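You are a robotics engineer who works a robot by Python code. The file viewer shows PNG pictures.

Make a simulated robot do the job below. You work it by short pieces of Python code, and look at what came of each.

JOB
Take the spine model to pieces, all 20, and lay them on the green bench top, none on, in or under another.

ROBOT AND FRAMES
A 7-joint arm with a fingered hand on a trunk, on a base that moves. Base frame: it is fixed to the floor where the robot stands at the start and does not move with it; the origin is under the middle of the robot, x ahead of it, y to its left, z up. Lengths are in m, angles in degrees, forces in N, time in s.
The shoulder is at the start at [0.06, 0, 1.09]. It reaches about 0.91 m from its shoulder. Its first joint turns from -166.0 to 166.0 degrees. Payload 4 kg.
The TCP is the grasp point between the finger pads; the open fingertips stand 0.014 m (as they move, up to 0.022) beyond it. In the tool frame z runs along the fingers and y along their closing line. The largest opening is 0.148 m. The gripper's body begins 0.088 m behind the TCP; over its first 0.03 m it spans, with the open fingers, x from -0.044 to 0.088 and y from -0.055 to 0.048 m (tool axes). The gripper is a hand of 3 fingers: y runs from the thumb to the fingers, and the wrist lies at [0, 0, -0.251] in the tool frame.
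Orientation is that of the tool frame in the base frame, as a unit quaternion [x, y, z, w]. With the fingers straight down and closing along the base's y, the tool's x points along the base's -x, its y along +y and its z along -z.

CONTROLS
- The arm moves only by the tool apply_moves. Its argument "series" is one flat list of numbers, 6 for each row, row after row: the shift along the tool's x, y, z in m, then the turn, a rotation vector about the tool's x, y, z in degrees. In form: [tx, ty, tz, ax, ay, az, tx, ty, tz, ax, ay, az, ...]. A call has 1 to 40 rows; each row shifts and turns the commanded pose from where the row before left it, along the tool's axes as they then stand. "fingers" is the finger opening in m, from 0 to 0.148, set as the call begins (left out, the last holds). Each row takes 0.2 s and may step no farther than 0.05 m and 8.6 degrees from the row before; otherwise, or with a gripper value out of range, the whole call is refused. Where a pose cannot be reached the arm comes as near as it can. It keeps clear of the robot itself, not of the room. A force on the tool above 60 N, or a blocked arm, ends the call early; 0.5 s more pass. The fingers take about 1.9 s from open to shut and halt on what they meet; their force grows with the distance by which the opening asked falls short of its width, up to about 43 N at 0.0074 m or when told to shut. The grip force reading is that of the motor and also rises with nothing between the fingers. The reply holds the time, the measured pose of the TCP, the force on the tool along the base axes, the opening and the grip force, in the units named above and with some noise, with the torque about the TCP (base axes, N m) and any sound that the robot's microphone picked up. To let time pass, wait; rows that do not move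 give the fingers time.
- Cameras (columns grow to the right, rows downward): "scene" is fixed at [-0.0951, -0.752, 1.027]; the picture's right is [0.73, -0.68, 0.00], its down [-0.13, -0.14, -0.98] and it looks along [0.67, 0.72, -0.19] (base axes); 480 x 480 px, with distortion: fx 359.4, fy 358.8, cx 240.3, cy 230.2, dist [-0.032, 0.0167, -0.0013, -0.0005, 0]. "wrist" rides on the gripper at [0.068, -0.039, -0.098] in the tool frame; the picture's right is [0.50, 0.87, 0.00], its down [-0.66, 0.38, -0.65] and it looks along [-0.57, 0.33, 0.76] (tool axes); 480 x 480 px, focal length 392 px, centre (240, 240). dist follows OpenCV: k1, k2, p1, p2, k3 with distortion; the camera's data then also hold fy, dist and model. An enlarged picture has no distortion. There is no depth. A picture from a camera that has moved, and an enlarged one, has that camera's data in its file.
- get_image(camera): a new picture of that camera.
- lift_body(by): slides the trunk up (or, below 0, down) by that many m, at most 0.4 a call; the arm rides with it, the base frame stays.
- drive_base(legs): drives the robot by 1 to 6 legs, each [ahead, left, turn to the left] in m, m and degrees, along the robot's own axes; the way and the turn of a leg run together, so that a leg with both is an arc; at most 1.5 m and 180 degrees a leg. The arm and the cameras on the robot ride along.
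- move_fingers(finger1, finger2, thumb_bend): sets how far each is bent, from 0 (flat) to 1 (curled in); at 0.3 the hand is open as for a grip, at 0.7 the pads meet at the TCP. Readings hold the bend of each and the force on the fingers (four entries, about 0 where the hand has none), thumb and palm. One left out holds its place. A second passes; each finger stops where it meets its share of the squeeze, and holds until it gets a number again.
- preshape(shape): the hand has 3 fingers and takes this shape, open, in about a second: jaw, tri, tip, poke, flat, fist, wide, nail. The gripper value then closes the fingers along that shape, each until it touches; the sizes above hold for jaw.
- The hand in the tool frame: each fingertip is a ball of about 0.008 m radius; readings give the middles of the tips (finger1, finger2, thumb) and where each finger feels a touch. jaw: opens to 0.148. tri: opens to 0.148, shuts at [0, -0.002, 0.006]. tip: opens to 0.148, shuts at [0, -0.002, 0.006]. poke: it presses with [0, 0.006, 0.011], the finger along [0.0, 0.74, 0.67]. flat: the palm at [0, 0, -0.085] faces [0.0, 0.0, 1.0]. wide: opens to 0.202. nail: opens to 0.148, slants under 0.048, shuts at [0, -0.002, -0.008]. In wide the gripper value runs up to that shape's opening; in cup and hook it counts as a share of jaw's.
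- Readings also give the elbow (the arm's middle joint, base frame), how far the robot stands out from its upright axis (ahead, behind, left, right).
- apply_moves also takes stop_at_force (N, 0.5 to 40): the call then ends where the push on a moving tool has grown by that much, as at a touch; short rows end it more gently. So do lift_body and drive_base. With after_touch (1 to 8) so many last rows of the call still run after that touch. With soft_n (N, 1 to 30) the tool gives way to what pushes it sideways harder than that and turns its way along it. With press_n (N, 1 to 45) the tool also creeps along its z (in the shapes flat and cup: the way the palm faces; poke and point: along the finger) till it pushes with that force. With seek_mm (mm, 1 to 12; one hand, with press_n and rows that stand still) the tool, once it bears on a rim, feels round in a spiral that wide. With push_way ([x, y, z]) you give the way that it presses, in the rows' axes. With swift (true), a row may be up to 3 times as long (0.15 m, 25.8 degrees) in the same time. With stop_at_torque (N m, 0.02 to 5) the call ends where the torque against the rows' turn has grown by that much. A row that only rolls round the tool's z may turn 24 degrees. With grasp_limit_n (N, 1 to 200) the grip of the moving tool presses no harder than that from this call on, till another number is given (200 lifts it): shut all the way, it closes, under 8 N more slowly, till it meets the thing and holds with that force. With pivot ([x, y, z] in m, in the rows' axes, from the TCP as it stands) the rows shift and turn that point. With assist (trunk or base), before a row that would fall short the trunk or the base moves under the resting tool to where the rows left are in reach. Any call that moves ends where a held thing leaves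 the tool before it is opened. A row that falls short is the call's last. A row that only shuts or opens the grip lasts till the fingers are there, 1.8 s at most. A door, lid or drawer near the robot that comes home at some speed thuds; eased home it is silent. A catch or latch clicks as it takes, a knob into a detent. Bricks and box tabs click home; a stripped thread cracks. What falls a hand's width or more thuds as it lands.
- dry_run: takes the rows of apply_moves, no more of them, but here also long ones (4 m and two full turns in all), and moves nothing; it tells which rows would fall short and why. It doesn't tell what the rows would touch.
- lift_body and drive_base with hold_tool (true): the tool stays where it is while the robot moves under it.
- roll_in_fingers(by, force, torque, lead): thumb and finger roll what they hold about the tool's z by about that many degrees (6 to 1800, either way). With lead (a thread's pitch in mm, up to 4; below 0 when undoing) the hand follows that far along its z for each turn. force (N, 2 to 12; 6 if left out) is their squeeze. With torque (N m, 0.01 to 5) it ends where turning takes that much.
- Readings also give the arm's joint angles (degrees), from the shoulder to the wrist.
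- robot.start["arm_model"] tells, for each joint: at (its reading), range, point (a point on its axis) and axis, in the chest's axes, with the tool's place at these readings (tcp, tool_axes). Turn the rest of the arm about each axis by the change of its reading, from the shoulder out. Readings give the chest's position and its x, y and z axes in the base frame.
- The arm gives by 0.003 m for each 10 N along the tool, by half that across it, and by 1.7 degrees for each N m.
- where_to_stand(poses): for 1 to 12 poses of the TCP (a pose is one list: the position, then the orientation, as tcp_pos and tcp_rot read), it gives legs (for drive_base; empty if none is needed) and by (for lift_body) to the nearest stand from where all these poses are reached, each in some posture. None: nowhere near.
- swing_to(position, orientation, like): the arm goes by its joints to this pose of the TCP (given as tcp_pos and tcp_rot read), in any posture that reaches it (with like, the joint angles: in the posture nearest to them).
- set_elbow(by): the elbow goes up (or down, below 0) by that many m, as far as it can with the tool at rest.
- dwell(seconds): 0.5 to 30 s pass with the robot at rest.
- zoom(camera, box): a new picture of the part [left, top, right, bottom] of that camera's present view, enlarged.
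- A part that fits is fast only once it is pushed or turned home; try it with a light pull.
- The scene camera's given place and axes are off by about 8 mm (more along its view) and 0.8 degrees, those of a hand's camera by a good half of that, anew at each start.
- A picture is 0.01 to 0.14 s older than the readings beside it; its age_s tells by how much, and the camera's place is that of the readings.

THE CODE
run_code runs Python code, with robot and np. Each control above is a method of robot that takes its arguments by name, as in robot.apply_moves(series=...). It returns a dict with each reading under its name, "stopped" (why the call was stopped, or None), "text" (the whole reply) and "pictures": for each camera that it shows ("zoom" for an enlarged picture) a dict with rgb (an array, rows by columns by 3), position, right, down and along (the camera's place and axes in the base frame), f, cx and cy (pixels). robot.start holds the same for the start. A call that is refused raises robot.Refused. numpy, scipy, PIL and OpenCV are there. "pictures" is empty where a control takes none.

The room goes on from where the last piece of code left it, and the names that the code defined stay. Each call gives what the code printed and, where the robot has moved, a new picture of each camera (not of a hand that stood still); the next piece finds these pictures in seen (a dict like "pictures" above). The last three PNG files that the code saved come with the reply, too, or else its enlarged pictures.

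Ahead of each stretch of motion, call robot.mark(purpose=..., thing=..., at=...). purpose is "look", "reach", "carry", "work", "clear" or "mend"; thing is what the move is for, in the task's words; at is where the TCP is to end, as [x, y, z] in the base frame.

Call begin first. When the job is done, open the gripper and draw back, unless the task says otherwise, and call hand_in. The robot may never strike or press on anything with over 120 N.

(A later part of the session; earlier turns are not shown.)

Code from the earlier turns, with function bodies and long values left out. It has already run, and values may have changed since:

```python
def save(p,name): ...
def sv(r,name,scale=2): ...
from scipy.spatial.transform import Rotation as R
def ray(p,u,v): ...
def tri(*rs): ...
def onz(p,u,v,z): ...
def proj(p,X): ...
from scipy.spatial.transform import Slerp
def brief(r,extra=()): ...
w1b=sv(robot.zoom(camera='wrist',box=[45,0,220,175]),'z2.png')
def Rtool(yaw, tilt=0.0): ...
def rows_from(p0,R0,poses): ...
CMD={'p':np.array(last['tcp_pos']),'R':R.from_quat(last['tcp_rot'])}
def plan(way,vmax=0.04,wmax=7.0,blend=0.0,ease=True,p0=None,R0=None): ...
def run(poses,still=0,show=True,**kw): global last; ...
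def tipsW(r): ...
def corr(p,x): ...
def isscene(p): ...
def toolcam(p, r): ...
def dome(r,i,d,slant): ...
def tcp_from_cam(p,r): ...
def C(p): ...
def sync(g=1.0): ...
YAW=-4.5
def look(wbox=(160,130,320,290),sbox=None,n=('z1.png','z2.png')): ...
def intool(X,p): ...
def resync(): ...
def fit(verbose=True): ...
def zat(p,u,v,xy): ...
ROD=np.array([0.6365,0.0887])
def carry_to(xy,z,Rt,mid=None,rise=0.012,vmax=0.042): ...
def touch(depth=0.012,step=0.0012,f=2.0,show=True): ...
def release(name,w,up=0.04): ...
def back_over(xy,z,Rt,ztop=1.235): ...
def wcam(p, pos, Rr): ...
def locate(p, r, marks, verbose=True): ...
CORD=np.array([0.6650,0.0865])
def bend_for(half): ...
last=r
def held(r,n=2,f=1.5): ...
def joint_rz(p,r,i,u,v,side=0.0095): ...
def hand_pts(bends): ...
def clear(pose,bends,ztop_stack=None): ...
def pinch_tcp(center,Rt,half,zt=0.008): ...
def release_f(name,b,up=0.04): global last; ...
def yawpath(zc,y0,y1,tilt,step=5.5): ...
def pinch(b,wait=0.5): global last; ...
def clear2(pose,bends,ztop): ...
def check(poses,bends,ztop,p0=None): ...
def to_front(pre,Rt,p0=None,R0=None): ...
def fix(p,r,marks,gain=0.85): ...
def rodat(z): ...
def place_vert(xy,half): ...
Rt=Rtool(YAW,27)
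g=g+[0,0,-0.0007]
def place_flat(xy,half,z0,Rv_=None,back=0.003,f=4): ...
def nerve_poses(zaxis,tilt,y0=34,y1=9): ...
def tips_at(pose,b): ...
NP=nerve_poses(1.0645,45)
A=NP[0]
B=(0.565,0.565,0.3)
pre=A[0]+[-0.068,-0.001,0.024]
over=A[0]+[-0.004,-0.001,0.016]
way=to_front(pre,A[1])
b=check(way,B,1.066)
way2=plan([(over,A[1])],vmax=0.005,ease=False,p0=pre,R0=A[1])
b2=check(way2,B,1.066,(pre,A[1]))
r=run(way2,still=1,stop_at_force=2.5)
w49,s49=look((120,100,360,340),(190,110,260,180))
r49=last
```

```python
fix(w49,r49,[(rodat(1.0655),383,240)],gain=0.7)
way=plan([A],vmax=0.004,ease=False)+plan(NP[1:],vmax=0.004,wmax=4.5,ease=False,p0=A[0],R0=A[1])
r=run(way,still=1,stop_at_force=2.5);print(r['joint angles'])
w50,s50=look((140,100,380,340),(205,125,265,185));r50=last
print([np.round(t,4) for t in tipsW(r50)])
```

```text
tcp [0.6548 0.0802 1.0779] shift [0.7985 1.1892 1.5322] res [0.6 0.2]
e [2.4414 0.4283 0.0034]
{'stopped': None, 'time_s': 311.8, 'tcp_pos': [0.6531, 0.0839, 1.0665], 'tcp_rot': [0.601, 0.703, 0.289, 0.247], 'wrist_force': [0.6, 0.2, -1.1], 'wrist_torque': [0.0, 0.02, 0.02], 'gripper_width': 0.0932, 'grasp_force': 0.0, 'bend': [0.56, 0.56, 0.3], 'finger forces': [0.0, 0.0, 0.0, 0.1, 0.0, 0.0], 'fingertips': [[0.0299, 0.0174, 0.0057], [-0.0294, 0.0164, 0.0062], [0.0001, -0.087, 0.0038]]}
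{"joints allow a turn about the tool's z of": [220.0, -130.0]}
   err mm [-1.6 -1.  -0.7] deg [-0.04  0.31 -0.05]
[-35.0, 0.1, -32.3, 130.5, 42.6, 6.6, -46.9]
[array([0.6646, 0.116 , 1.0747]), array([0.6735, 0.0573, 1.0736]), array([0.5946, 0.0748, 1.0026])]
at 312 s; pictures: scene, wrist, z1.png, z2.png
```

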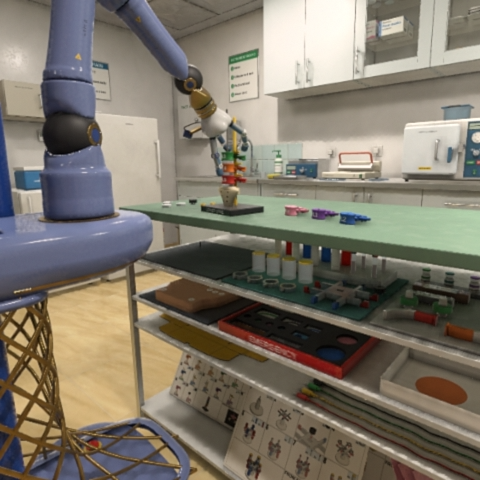

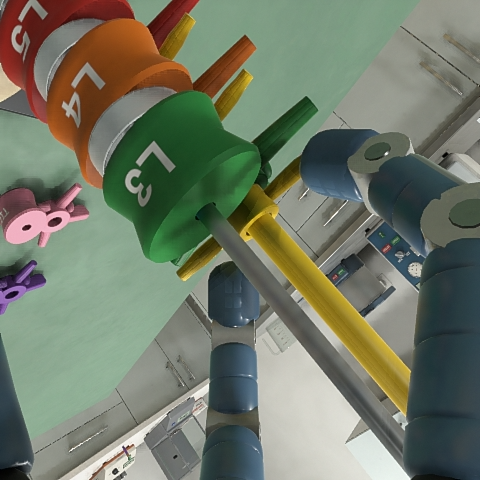

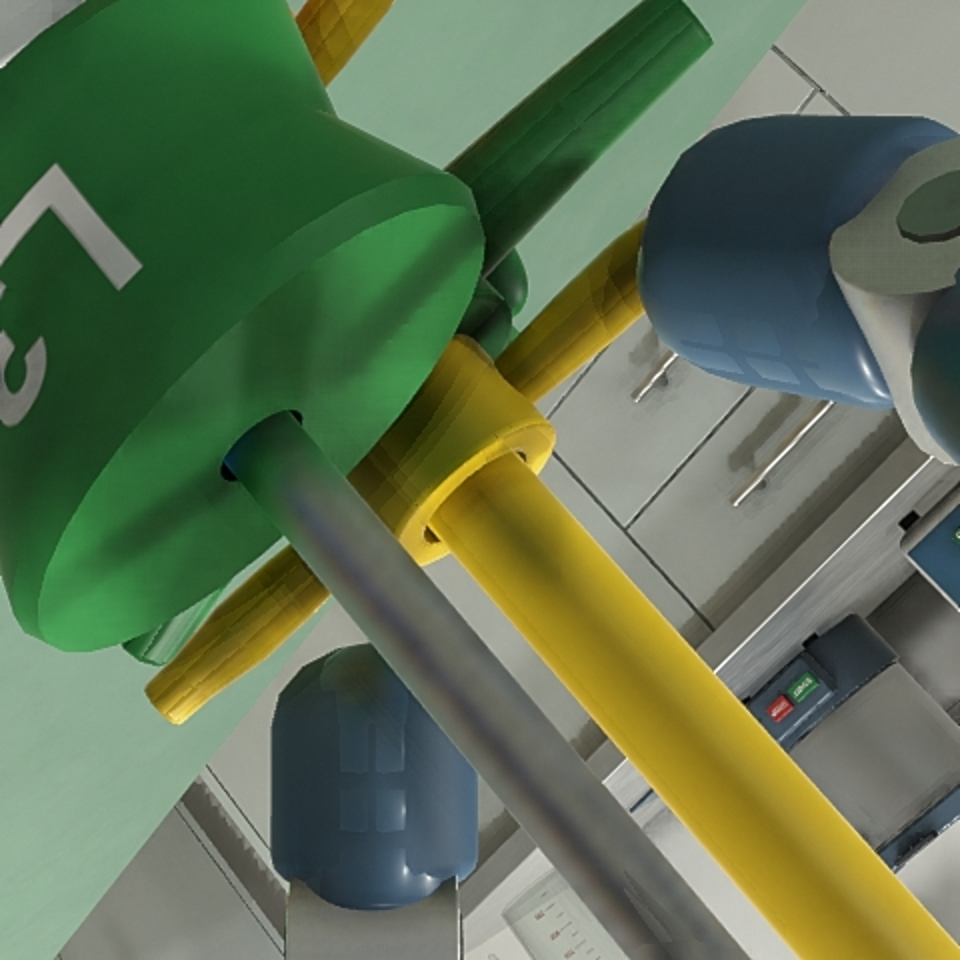

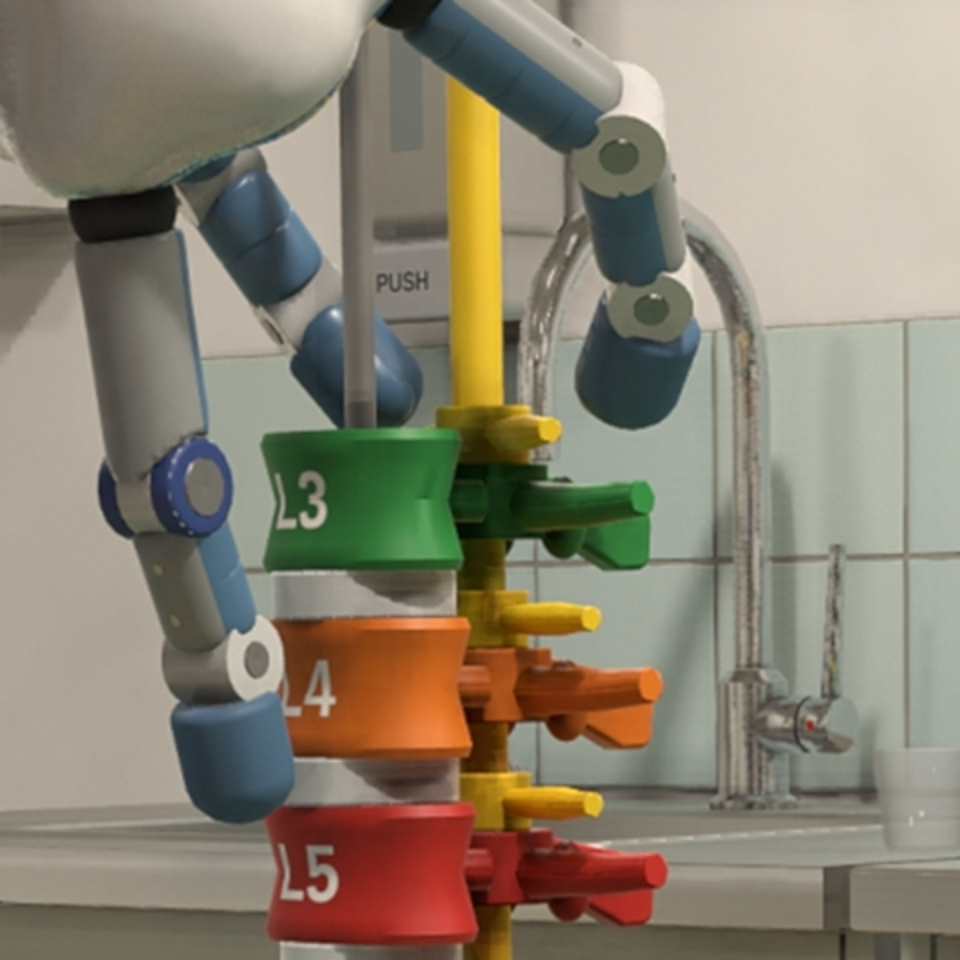

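```python
pos,Rr=locate(w50,r50,[(rodat(1.0655),262,446)])
e=(pos+[0.0008,0,0]+np.array(r50['tcp_pos']))/2-CMD['p'];print(e);CMD['p']=CMD['p']+0.8*e
r=run([NP[-1]],show=False)
r=pinch(0.67)
w51,s51=look((140,100,380,340),(205,125,265,185));r51=last
print([np.round(t,4) for t in tipsW(r51)])
```

```text
tcp [0.6549 0.0841 1.0676] shift [0.8954 0.6504 1.0344] res [0.5 0.1]
[-0.0003 -0.0008 -0.0002]
{'stopped': None, 'time_s': 313.4, 'tcp_pos': [0.6533, 0.0839, 1.0667], 'tcp_rot': [0.601, 0.703, 0.289, 0.247], 'wrist_force': [1.0, -0.1, 1.4], 'wrist_torque': [0.01, -0.05, -0.02], 'gripper_width': 0.0819, 'grasp_force': 2.9, 'bend': [0.64, 0.65, 0.3], 'finger forces': [3.1, 2.8, 0.1, 0.0, 0.0, 0.1], 'fingertips': [[0.0165, 0.0079, 0.0068], [-0.0153, 0.0081, 0.0072], [0.0001, -0.087, 0.0038]]}
{'mean force': [0.32, 0.1, 0.03], 'touch': [[0.0103, 0.0096, 0.0077], [-0.0087, 0.0084, 0.0068], None]}
[array([0.661 , 0.1018, 1.0674]), array([0.6664, 0.0705, 1.0673]), array([0.5948, 0.0748, 1.0028])]
at 313 s; pictures: scene, wrist, z1.png, z2.png
```

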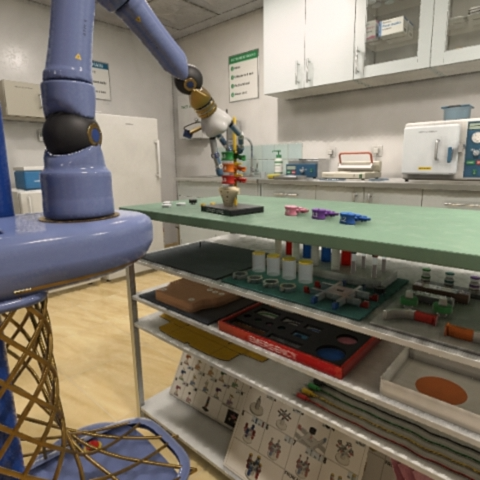

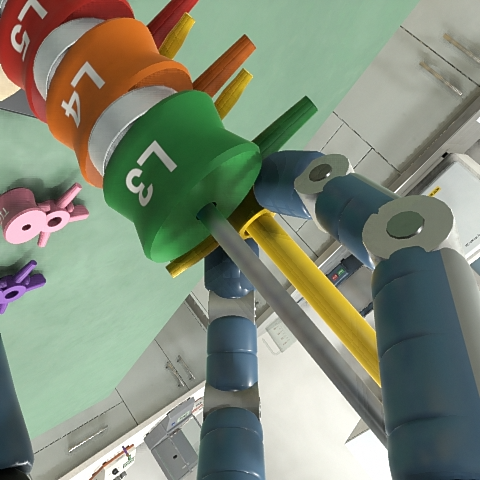

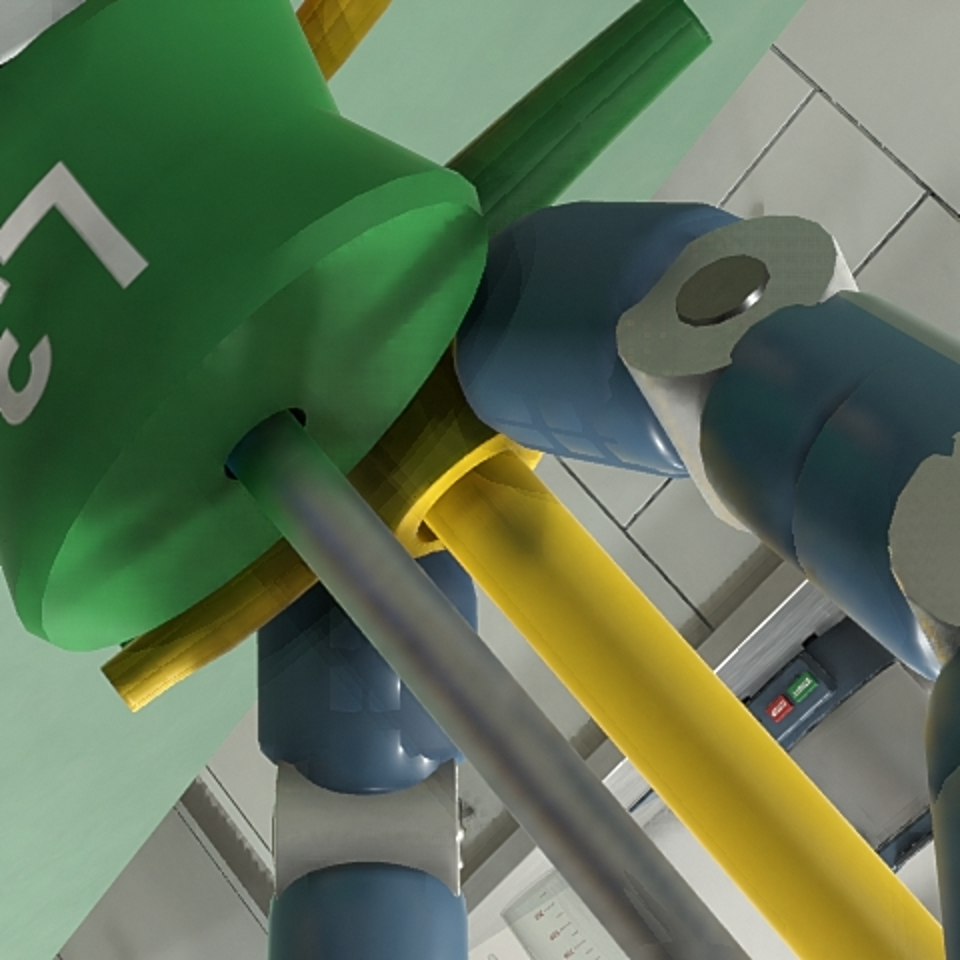

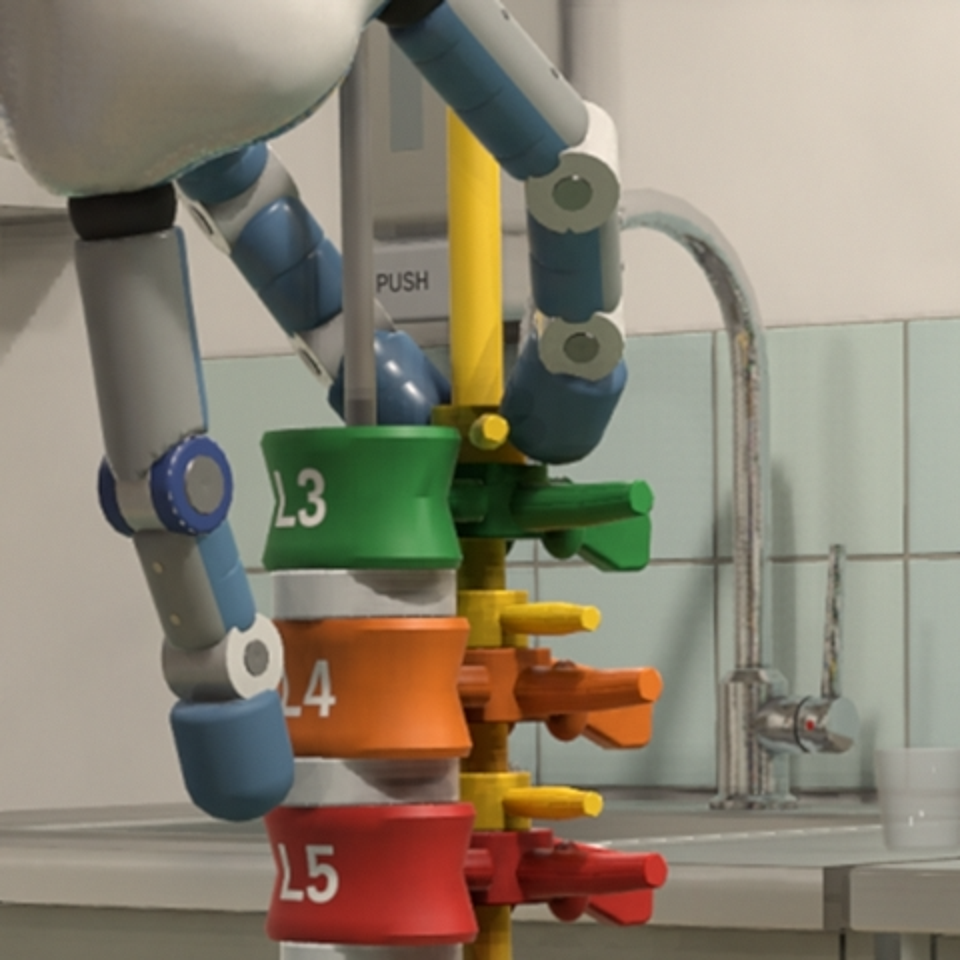

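```python
robot.mark(purpose='carry',thing='third nerve',at=[0.622,0.269,0.897])
p=CMD['p'].copy();Rn=CMD['R']
r=run(plan([(p+[0.0006,0,0.004],Rn),(np.r_[p[:2]+[0.0006,0],1.19],Rn)],vmax=0.005,ease=False),stop_at_force=3.5)
w52,s52=look((140,100,380,340),(195,85,260,150));r52=last
def nerve_carry(xy):
    R9=Rtool(9);p=CMD['p'].copy();Rn=CMD['R']
    t0=pinch_tcp([xy[0]+0.014,xy[1]+0.002,0.909],R9,0.0135,0.007);t1=pinch_tcp([*xy,0.8925],R9,0.0135,0.007)
    sl=Slerp([0,1],R.concatenate([Rn,R9]))
    way=plan([(p+[0,0,0.036],Rn),([p[0]-0.005,0.18,p[2]+0.036],sl(0.15)),([t0[0],0.262,1.11],sl(0.6)),(t0+[0,0,0.07],R9),(t0,R9)],blend=0.012,vmax=0.038)
    way2=plan([(t1,R9)],vmax=0.0035,ease=False,p0=t0,R0=R9)+[(t1-[0,0,d],R9) for d in np.arange(1,8)*0.0011]
    return way,way2
way,way2=nerve_carry([0.63,0.27]);check(way,(0.645,0.645,0.28),1.066)
```

```text
{'stopped': None, 'time_s': 318.7, 'tcp_pos': [0.6556, 0.0851, 1.1906], 'tcp_rot': [0.601, 0.703, 0.289, 0.247], 'wrist_force': [0.3, 0.5, 0.2], 'wrist_torque': [0.0, 0.01, -0.01], 'gripper_width': 0.0813, 'grasp_force': 7.7, 'bend': [0.65, 0.66, 0.3], 'finger forces': [7.7, 7.7, 0.0, 0.0, 0.1, 0.0], 'fingertips': [[0.0143, 0.0081, 0.0067], [-0.0144, 0.0074, 0.0071], [0.0001, -0.087, 0.0038]]}
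{'touch': [[0.0103, 0.0077, 0.0078], [-0.0091, 0.007, 0.0068], None], "joints allow a turn about the tool's z of": [190.0, -220.0]}
   err mm [0.3 0.2 0.6] deg [-0.04  0.31 -0.05]
clear mm {'rod': (20.3, 'f1_2tip', 0), 'cord': (20.4, 'f1_2tip', 0), 'body': (60.9, 'th_2tip', 0), 'proc': (93.5, 'f2_0', 10), 'sacrum': (100.5, 'f2_0', 13), 'plate': (51.6, 'f2_1', 13), 'table': (20.0, '', 13)}
at 319 s; pictures: scene, wrist, z1.png, z2.png
```

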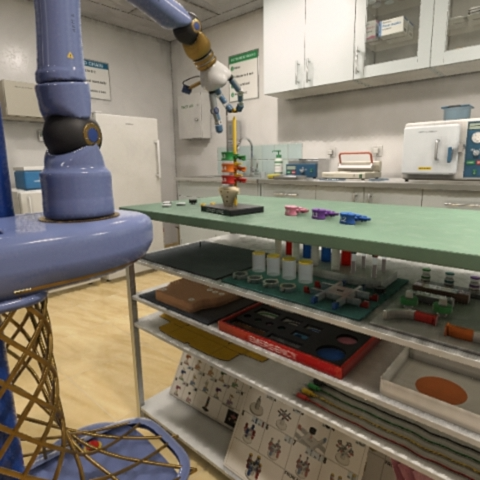

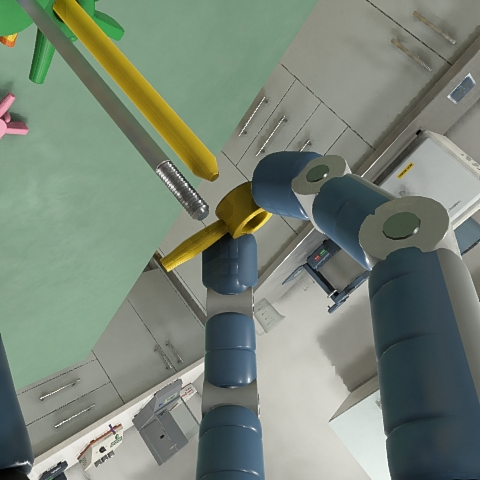

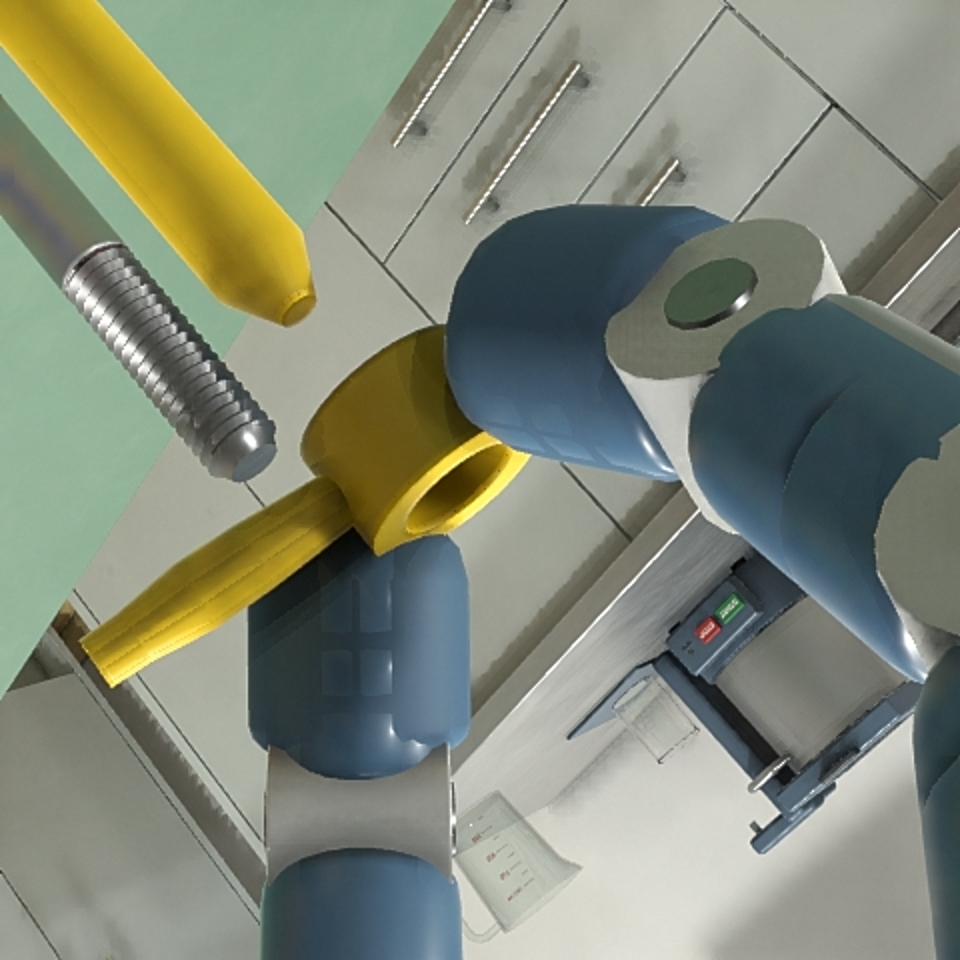

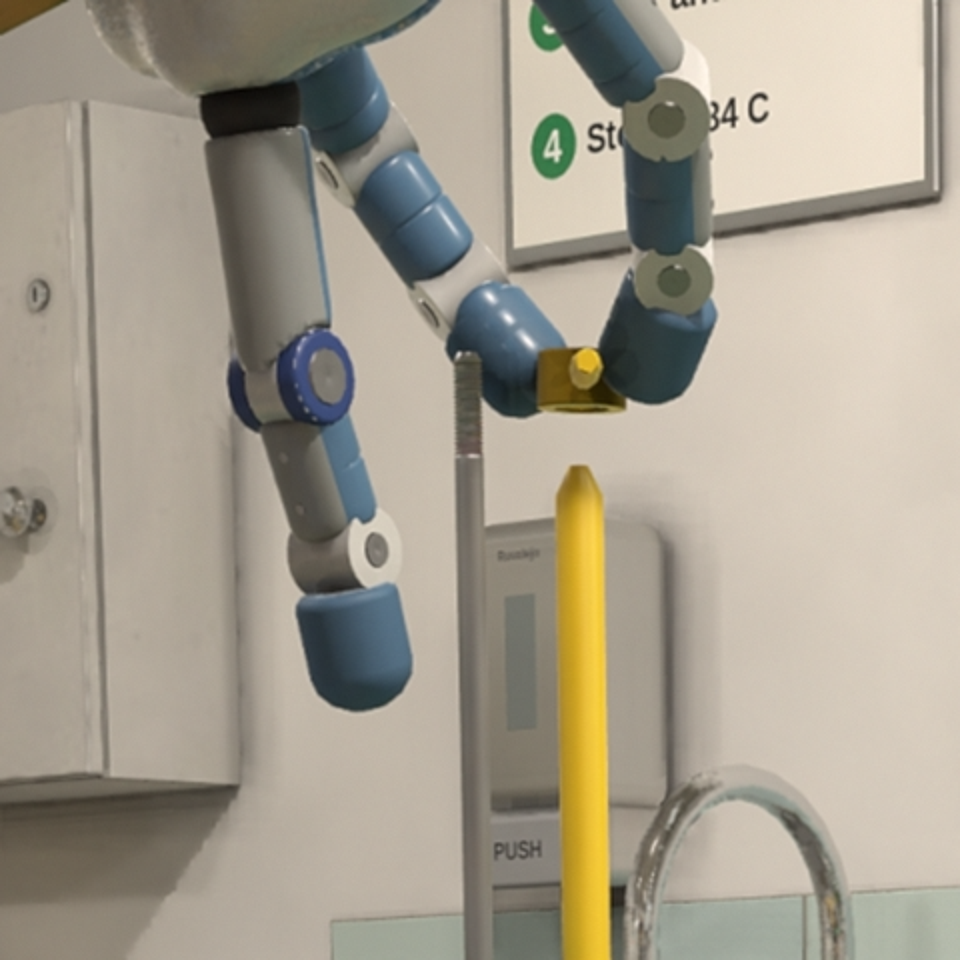

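```python
r=run(way)
if held(r): r=run(way2,stop_at_force=5)
w53,s53=look((140,100,380,340),(160,175,220,235));r53=last
```

```text
{'stopped': None, 'time_s': 322.0, 'tcp_pos': [0.6334, 0.2718, 0.9168], 'tcp_rot': [0.651, 0.759, -0.001, -0.004], 'wrist_force': [-0.7, -0.6, 0.0], 'wrist_torque': [-0.02, 0.02, 0.02], 'gripper_width': 0.0814, 'grasp_force': 7.2, 'bend': [0.65, 0.66, 0.3], 'finger forces': [7.5, 7.6, 0.0, 0.0, 0.0, 0.1], 'fingertips': [[0.0143, 0.0081, 0.0067], [-0.0144, 0.0074, 0.0071], [0.0001, -0.087, 0.0038]]}
{'touch': [[0.0101, 0.008, 0.0079], [-0.0085, 0.0074, 0.0072], None], "joints allow a turn about the tool's z of": [190.0, -230.0]}
   err mm [-2.9  1.   0.8] deg [ 0.21  0.42 -0.24]
{'stopped': "stopped in row 14: the force on the tool changed by as much as was asked; the commanded pose now lies on the row's line, as far along as the tool got", 'time_s': 325.3, 'tcp_pos': [0.6212, 0.2709, 0.8948], 'tcp_rot': [0.65, 0.76, -0.001, -0.003], 'wrist_force': [0.4, -0.4, 2.1], 'wrist_torque': [0.03, -0.03, -0.02], 'gripper_width': 0.081, 'grasp_force': 6.1, 'bend': [0.66, 0.67, 0.3], 'finger forces': [5.6, 6.4, 0.1, 0.0, 0.0, 0.0], 'fingertips': [[0.0132, 0.0081, 0.006], [-0.0118, 0.0061, 0.0069], [0.0001, -0.087, 0.0038]]}
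{'touch': [[0.008, 0.0078, 0.0058], [-0.0097, 0.0072, 0.0078], None], "joints allow a turn about the tool's z of": [190.0, -230.0], 'stopped in row 14': "the force on the tool changed by as much as was asked; the commanded pose now lies on the row's line, as far along as the tool got"}
   err mm [-1.1  2.1  3. ] deg [ 0.14  0.34 -0.08]
at 325 s; pictures: scene, wrist, z1.png, z2.png
```

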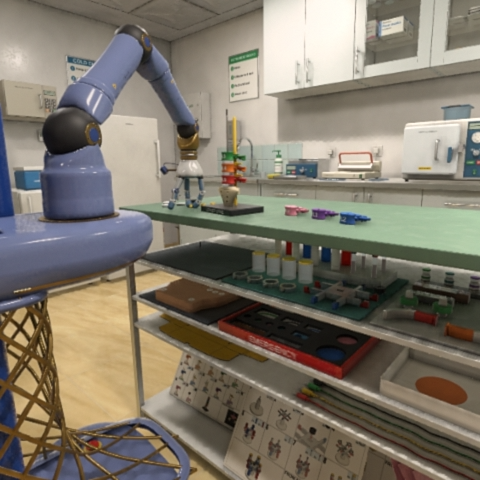

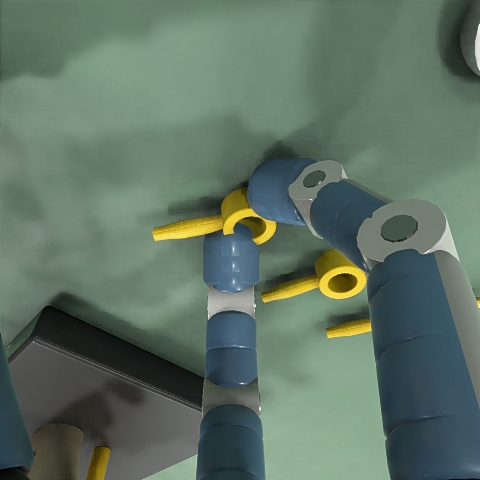

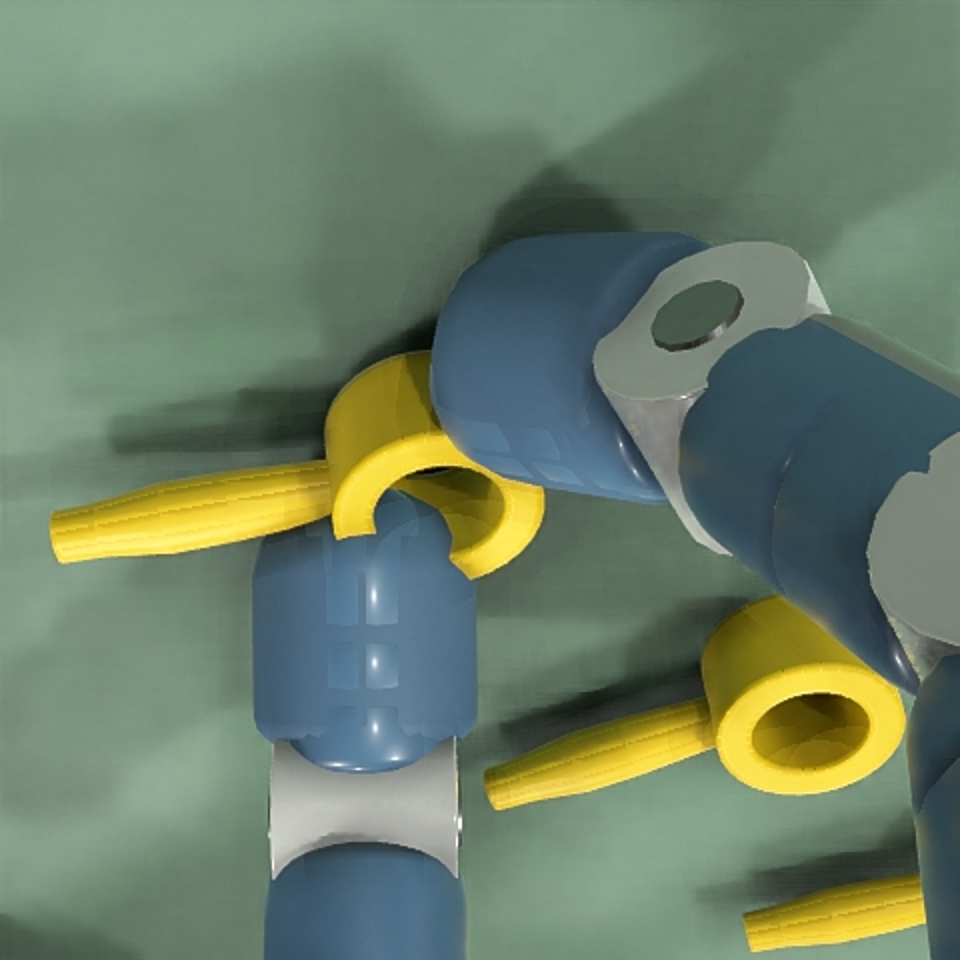

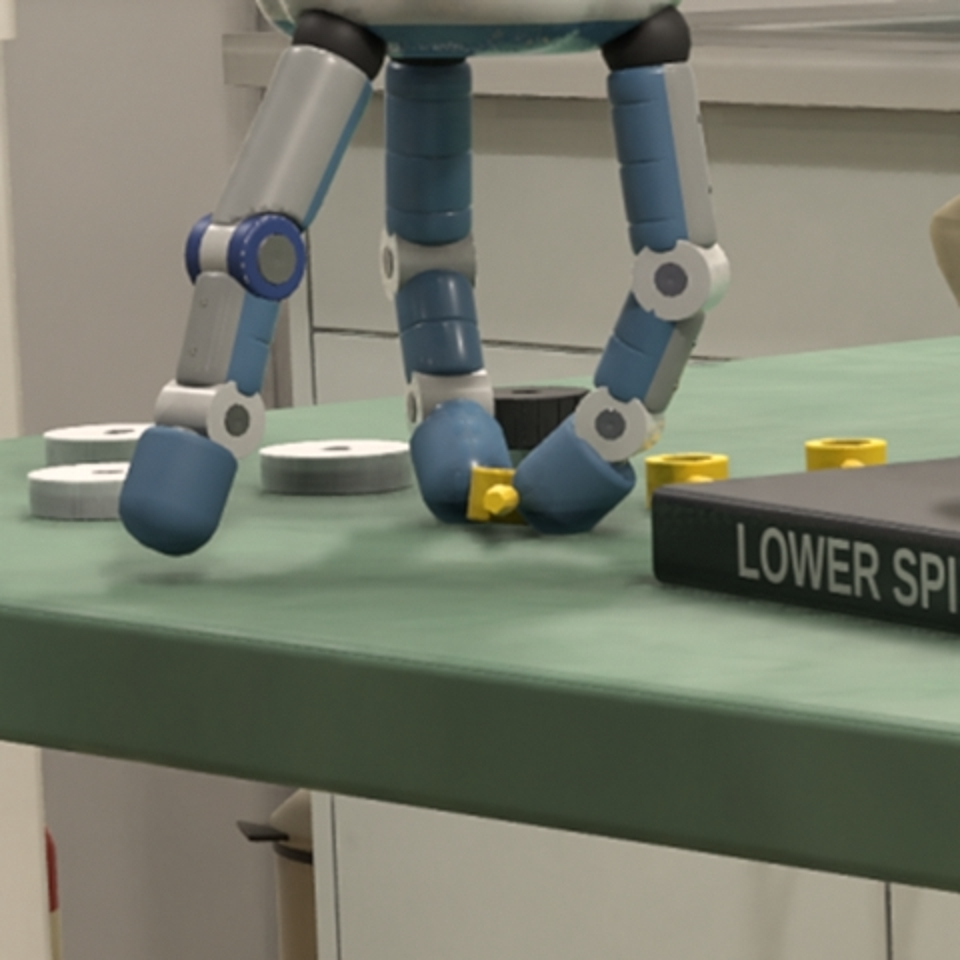

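```python
def approach(name,zc,half,tilt,opening,ztop,up=0.028,zt=0.0068,bend=None):
    global g,Rt,pre
    Rt=Rtool(YAW,tilt);g=pinch_tcp([*ROD,zc],Rt,half,zt);pre=g+[-0.028,0.002,up]
    bb=0.7-0.4*opening/0.148
    way=to_front(pre,Rt);b=check(way,(bb,)*3,ztop)
    print('at grip',clear2((g,Rt),(bend_for(half),bend_for(half),bb),ztop))
    assert min(v[0] for v in b.values())>12
    robot.mark(purpose='reach',thing=name,at=[float(v) for v in g])
    r=run(way,fingers=opening,show=False)
    r=run(plan([(g+(pre-g)*0.45,Rt)],vmax=0.005,ease=False),still=1,stop_at_force=2.5);print(r['joint angles'])
    return r
r=release('third nerve',0.046)
r=approach('vertebra L3',1.0535,0.029,25,0.074,1.066)
w54,s54=look((120,100,360,340),None);r54=last
```

```text
clear mm {'rod': (34.0, 'f1_2tip', 8), 'cord': (51.3, 'f1_2tip', 8), 'body': (21.7, 'f1_2tip', 8), 'proc': (83.0, 'f2_0', 0), 'sacrum': (77.1, 'f2_1', 1), 'plate': (49.1, 'f2_2tip', 0), 'table': (44.3, '', 0)}
at grip {'rod': (7.5, 'palm'), 'cord': (27.6, 'f1_2tip'), 'body': (-2.9, 'f2_2tip'), 'proc': (51.8, 'f1_2tip'), 'sacrum': (76.9, 'th_2tip'), 'plate': (119.2, 'th_2tip'), 'table': (138.2, '')}
{'stopped': None, 'time_s': 331.5, 'tcp_pos': [0.6048, 0.0908, 1.0672], 'tcp_rot': [0.718, 0.661, 0.146, 0.159], 'wrist_force': [0.0, 0.2, 0.4], 'wrist_torque': [0.02, 0.0, -0.02], 'gripper_width': 0.0731, 'grasp_force': 0.1, 'bend': [0.5, 0.5, 0.5], 'finger forces': [0.0, 0.0, 0.1, 0.1, 0.1, 0.1], 'fingertips': [[0.0389, 0.0217, 0.0057], [-0.0394, 0.0223, 0.005], [0.0006, -0.0455, 0.0058]]}
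{"joints allow a turn about the tool's z of": [150.0, -190.0]}
   err mm [-1.1 -0.2  2. ] deg [-0.03  0.06 -0.24]
[-27.6, -0.2, -17.7, 120.8, -10.8, 35.6, 22.1]
at 331 s; pictures: scene, wrist, z1.png
```

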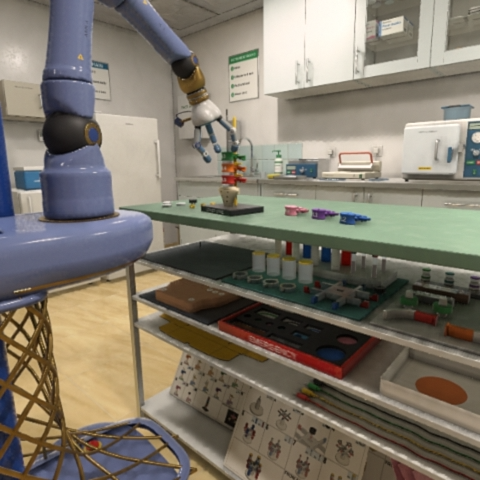

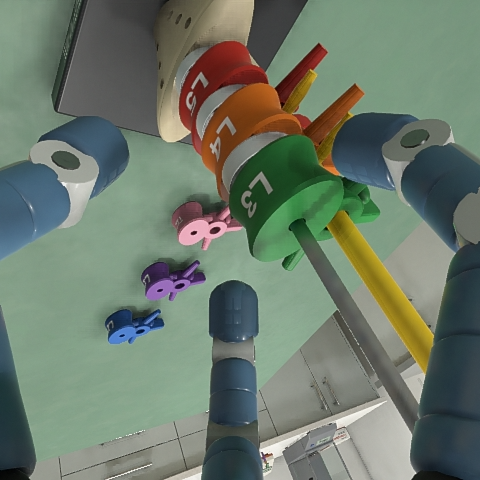

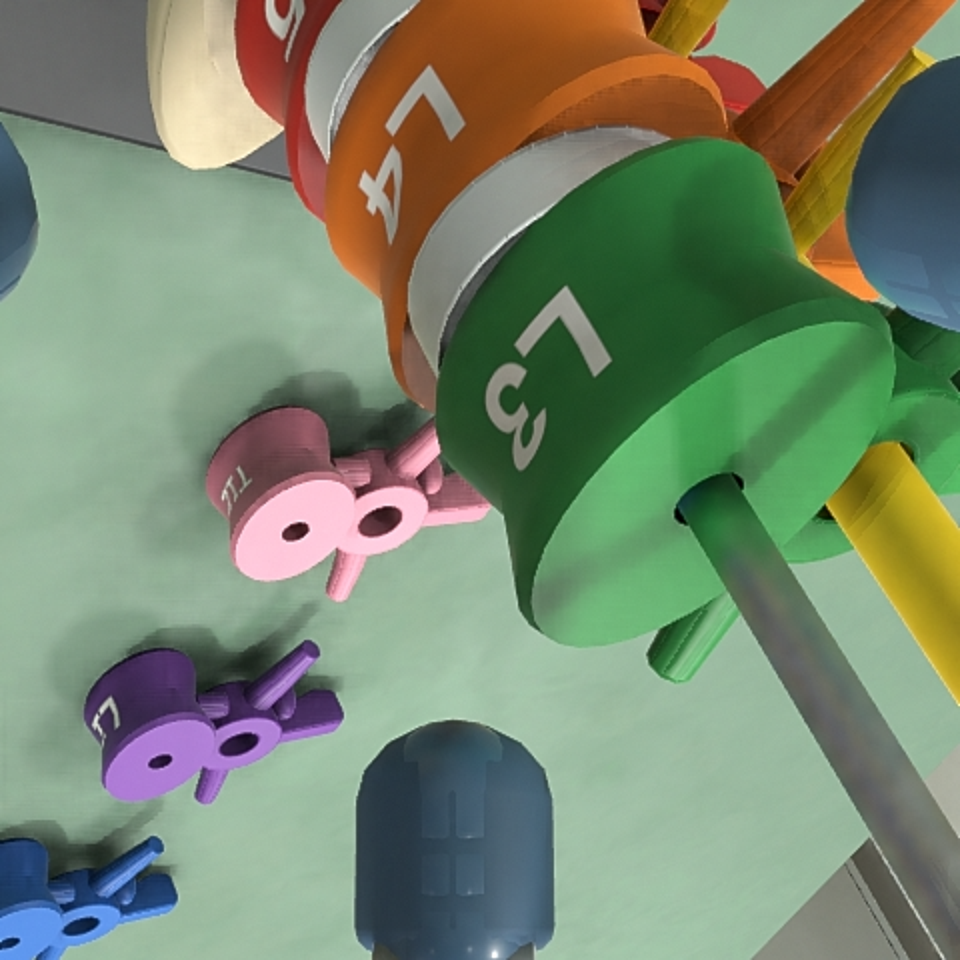

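```python
def square(r,tol=0.003):
    t=r.get('touch')
    if not t or t[0] is None or t[1] is None: return False
    d=[np.array(t[i])[1:]-np.array(r['fingertips'][i])[1:] for i in(0,1)]
    print('touch offsets',np.round(np.array(d)*1000,1).tolist())
    return max(np.linalg.norm(x) for x in d)<tol and min(r['finger forces'][:2])>2.5
def lift_to(z,dx=0.0004,f=4.5):
    p=CMD['p'].copy();Rn=CMD['R']
    way=[(p+[dx/2,0,0.002],Rn)]+plan([(np.r_[p[:2]+[dx,0],z],Rn)],vmax=0.005 if z-p[2]<0.19 else (z-p[2])/38,ease=False,p0=p+[dx/2,0,0.002],R0=Rn)
    return run(way,stop_at_force=f)
fix(w54,r54,[(rodat(1.0655),709,500)],0.7)
r=run(plan([(g,Rt)],vmax=0.004,ease=False),still=1,stop_at_force=2.5)
if not r['stopped']:
    r=pinch(0.595)
    if square(r):
        robot.mark(purpose='carry',thing='vertebra L3',at=[0.574,-0.089,0.902])
        r=lift_to(1.213)
w55,s55=look((120,100,360,340),(185,75,260,150));r55=last
```

```text
tcp [0.6053 0.0905 1.0676] shift [0.6567 0.0014 0.8687] res [0.3 0.2]
e [-0.4773 -0.3516  2.229 ]
{'stopped': None, 'time_s': 332.9, 'tcp_pos': [0.6184, 0.0893, 1.0509], 'tcp_rot': [0.718, 0.661, 0.146, 0.159], 'wrist_force': [0.4, 0.7, 0.9], 'wrist_torque': [0.04, 0.0, -0.01], 'gripper_width': 0.0731, 'grasp_force': 0.0, 'bend': [0.5, 0.5, 0.5], 'finger forces': [0.0, 0.1, 0.1, 0.0, 0.0, 0.0], 'fingertips': [[0.0389, 0.0217, 0.0057], [-0.0394, 0.0223, 0.005], [0.0006, -0.0455, 0.0058]]}
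{"joints allow a turn about the tool's z of": [150.0, -190.0]}
   err mm [-0.1 -0.8 -1.7] deg [-0.03  0.06 -0.24]
{'stopped': None, 'time_s': 334.1, 'tcp_pos': [0.6209, 0.0888, 1.0518], 'tcp_rot': [0.718, 0.661, 0.145, 0.16], 'wrist_force': [3.2, 0.0, 2.1], 'wrist_torque': [0.02, -0.03, -0.02], 'gripper_width': 0.0533, 'grasp_force': 5.6, 'bend': [0.56, 0.57, 0.5], 'finger forces': [5.7, 6.2, 0.0, 0.0, 0.0, 0.1], 'fingertips': [[0.03, 0.0155, 0.0069], [-0.0277, 0.0151, 0.0076], [0.0006, -0.0455, 0.0058]]}
{'mean force': [0.89, -0.05, 0.91], 'touch': [[0.025, 0.0153, 0.0075], [-0.0235, 0.0143, 0.0068], None]}
touch offsets [[-0.2, 0.6], [-0.8, -0.8]]
{'stopped': None, 'time_s': 341.1, 'tcp_pos': [0.6201, 0.0889, 1.2116], 'tcp_rot': [0.719, 0.661, 0.145, 0.159], 'wrist_force': [0.1, -0.6, -1.0], 'wrist_torque': [0.0, 0.02, 0.01], 'gripper_width': 0.0526, 'grasp_force': 5.0, 'bend': [0.55, 0.58, 0.5], 'finger forces': [5.4, 5.5, 0.0, 0.0, 0.0, 0.0], 'fingertips': [[0.0313, 0.0155, 0.0069], [-0.0264, 0.014, 0.0068], [0.0006, -0.0455, 0.0058]]}
{'touch': [[0.0255, 0.0132, 0.0056], [-0.0214, 0.0141, 0.0069], None], "joints allow a turn about the tool's z of": [150.0, -190.0]}
   err mm [ 1.2 -1.2 -1.4] deg [-0.08  0.16 -0.33]
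at 341 s; pictures: scene, wrist, z1.png, z2.png
```

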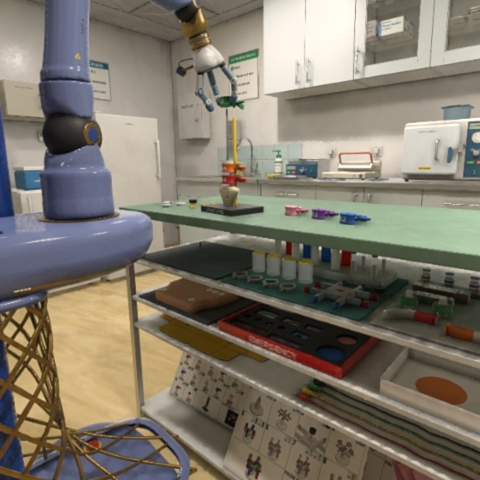

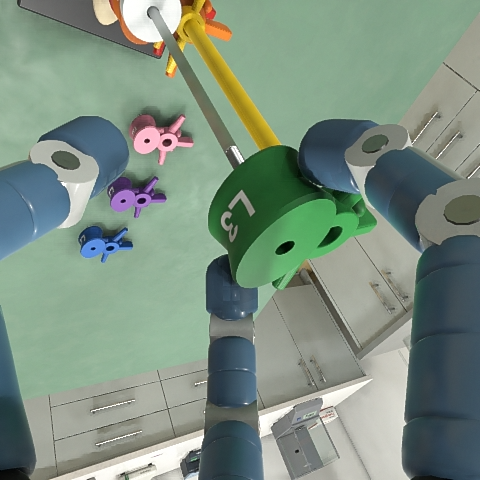

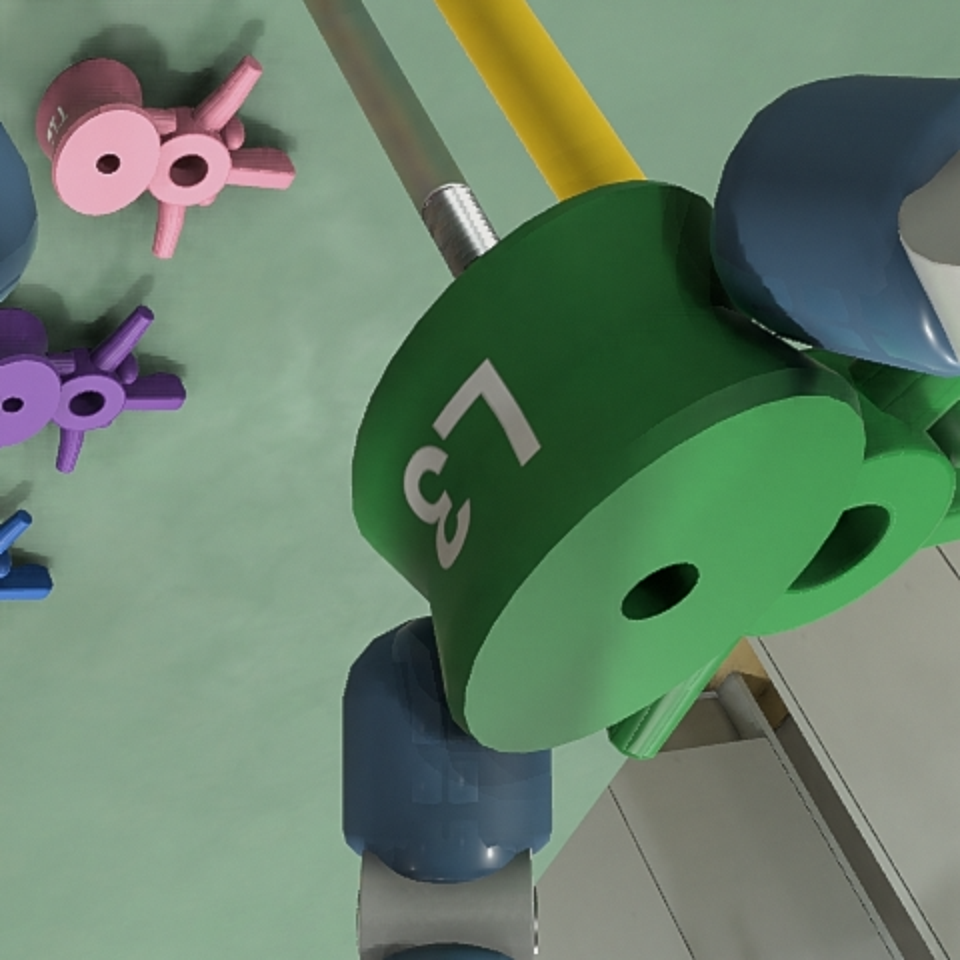

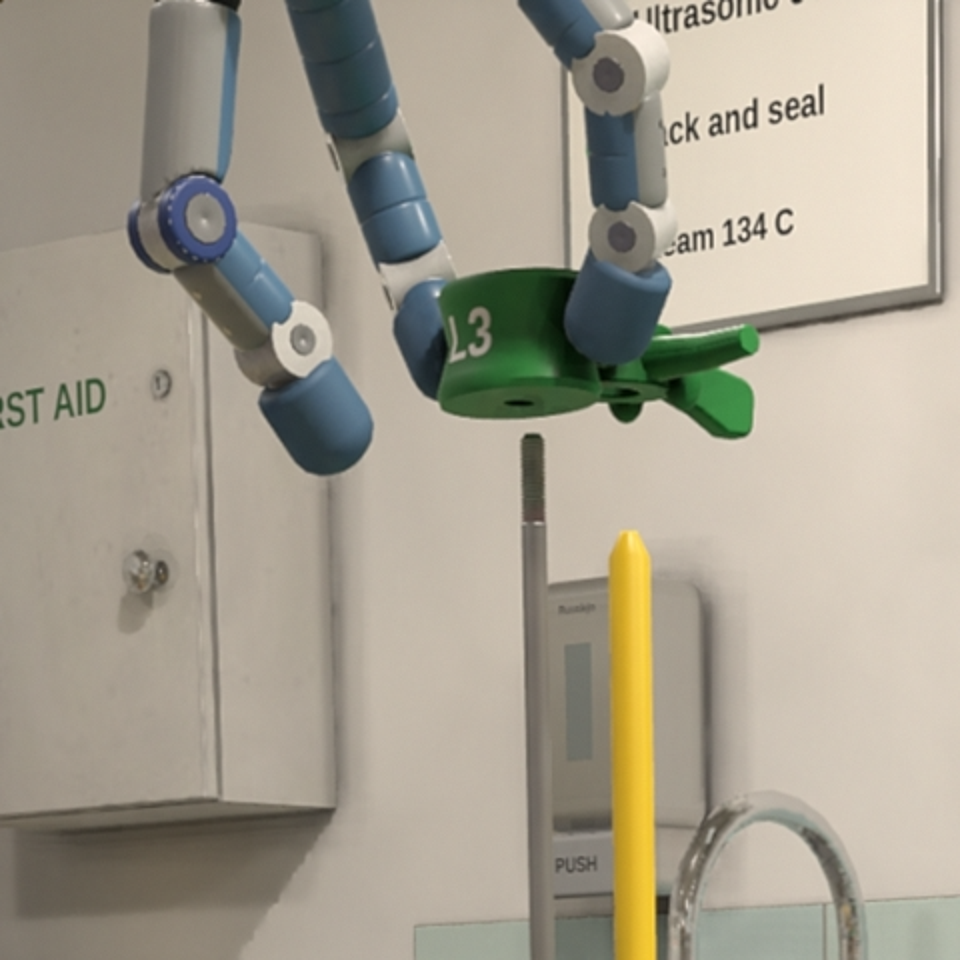

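```python
r=place_vert([0.59,-0.09],0.029)
w56,s56=look(None,(235,175,305,245));r56=last
if r['stopped'] and 'force' in r['stopped'] and r['tcp_pos'][2]<0.906:
    r=release('vertebra L3',0.062)
    r=approach('disc under L3',1.0385,0.0225,27,0.062,1.040,up=0.024,zt=0.0072)
    w57,s57=look((120,100,360,340),None);r57=last
```

```text
{'stopped': None, 'time_s': 344.2, 'tcp_pos': [0.5806, -0.0882, 0.9287], 'tcp_rot': [0.734, 0.679, 0.0, 0.0], 'wrist_force': [-0.2, 0.0, -0.8], 'wrist_torque': [0.02, 0.02, 0.02], 'gripper_width': 0.0526, 'grasp_force': 5.6, 'bend': [0.55, 0.58, 0.5], 'finger forces': [5.4, 5.6, 0.1, 0.0, 0.1, 0.0], 'fingertips': [[0.0313, 0.0155, 0.0069], [-0.0264, 0.014, 0.0068], [0.0006, -0.0455, 0.0058]]}
{'touch': [[0.0256, 0.0128, 0.0063], [-0.0221, 0.0134, 0.0071], None], "joints allow a turn about the tool's z of": [240.0, -210.0]}
   err mm [-0.7  0.5 -0.3] deg [-0.    0.    0.04]
{'stopped': "stopped in row 15: the force on the tool changed by as much as was asked; the commanded pose now lies on the row's line, as far along as the tool got", 'time_s': 347.8, 'tcp_pos': [0.5744, -0.0902, 0.8988], 'tcp_rot': [0.734, 0.679, 0.002, 0.0], 'wrist_force': [0.1, 0.3, 0.2], 'wrist_torque': [0.01, -0.04, 0.01], 'gripper_width': 0.0523, 'grasp_force': 5.8, 'bend': [0.56, 0.58, 0.5], 'finger forces': [5.9, 5.7, 0.0, 0.1, 0.1, 0.0], 'fingertips': [[0.0314, 0.0147, 0.0072], [-0.0263, 0.0141, 0.0055], [0.0006, -0.0455, 0.0058]]}
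{'touch': [[0.026, 0.0128, 0.0077], [-0.0207, 0.0119, 0.0057], None], "joints allow a turn about the tool's z of": [240.0, -210.0], 'stopped in row 15': "the force on the tool changed by as much as was asked; the commanded pose now lies on the row's line, as far along as the tool got"}
   err mm [ 1.1 -1.5  1.7] deg [ 0.16 -0.17  0.04]
clear mm {'rod': (29.3, 'f1_2tip', 8), 'cord': (48.0, 'f1_2tip', 8), 'body': (24.2, 'f1_2tip', 8), 'proc': (119.9, 'f1_2tip', 8), 'sacrum': (87.6, 'f1_1', 0), 'plate': (58.3, 'f1_2tip', 0), 'table': (47.8, '', 0)}
at grip {'rod': (7.7, 'palm'), 'cord': (23.4, 'f1_2tip'), 'body': (-9.5, 'f1_2tip'), 'proc': (52.1, 'f1_2tip'), 'sacrum': (57.7, 'th_2tip'), 'plate': (107.1, 'th_2tip'), 'table': (126.1, '')}
{'stopped': None, 'time_s': 353.1, 'tcp_pos': [0.6095, 0.092, 1.05], 'tcp_rot': [0.715, 0.66, 0.153, 0.17], 'wrist_force': [-1.0, -0.7, -0.4], 'wrist_torque': [0.0, -0.02, 0.0], 'gripper_width': 0.0615, 'grasp_force': 0.1, 'bend': [0.53, 0.53, 0.53], 'finger forces': [0.1, 0.0, 0.0, 0.0, 0.0, 0.1], 'fingertips': [[0.034, 0.0197, 0.0064], [-0.0341, 0.0187, 0.0054], [-0.0004, -0.0402, 0.0056]]}
{"joints allow a turn about the tool's z of": [140.0, -190.0]}
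   err mm [0.4 1.2 0.2] deg [-0.28  0.57 -0.16]
[-23.1, 0.9, -12.8, 123.5, -13.1, 30.5, 24.7]
at 353 s; pictures: scene, wrist, z2.png, z1.png
```

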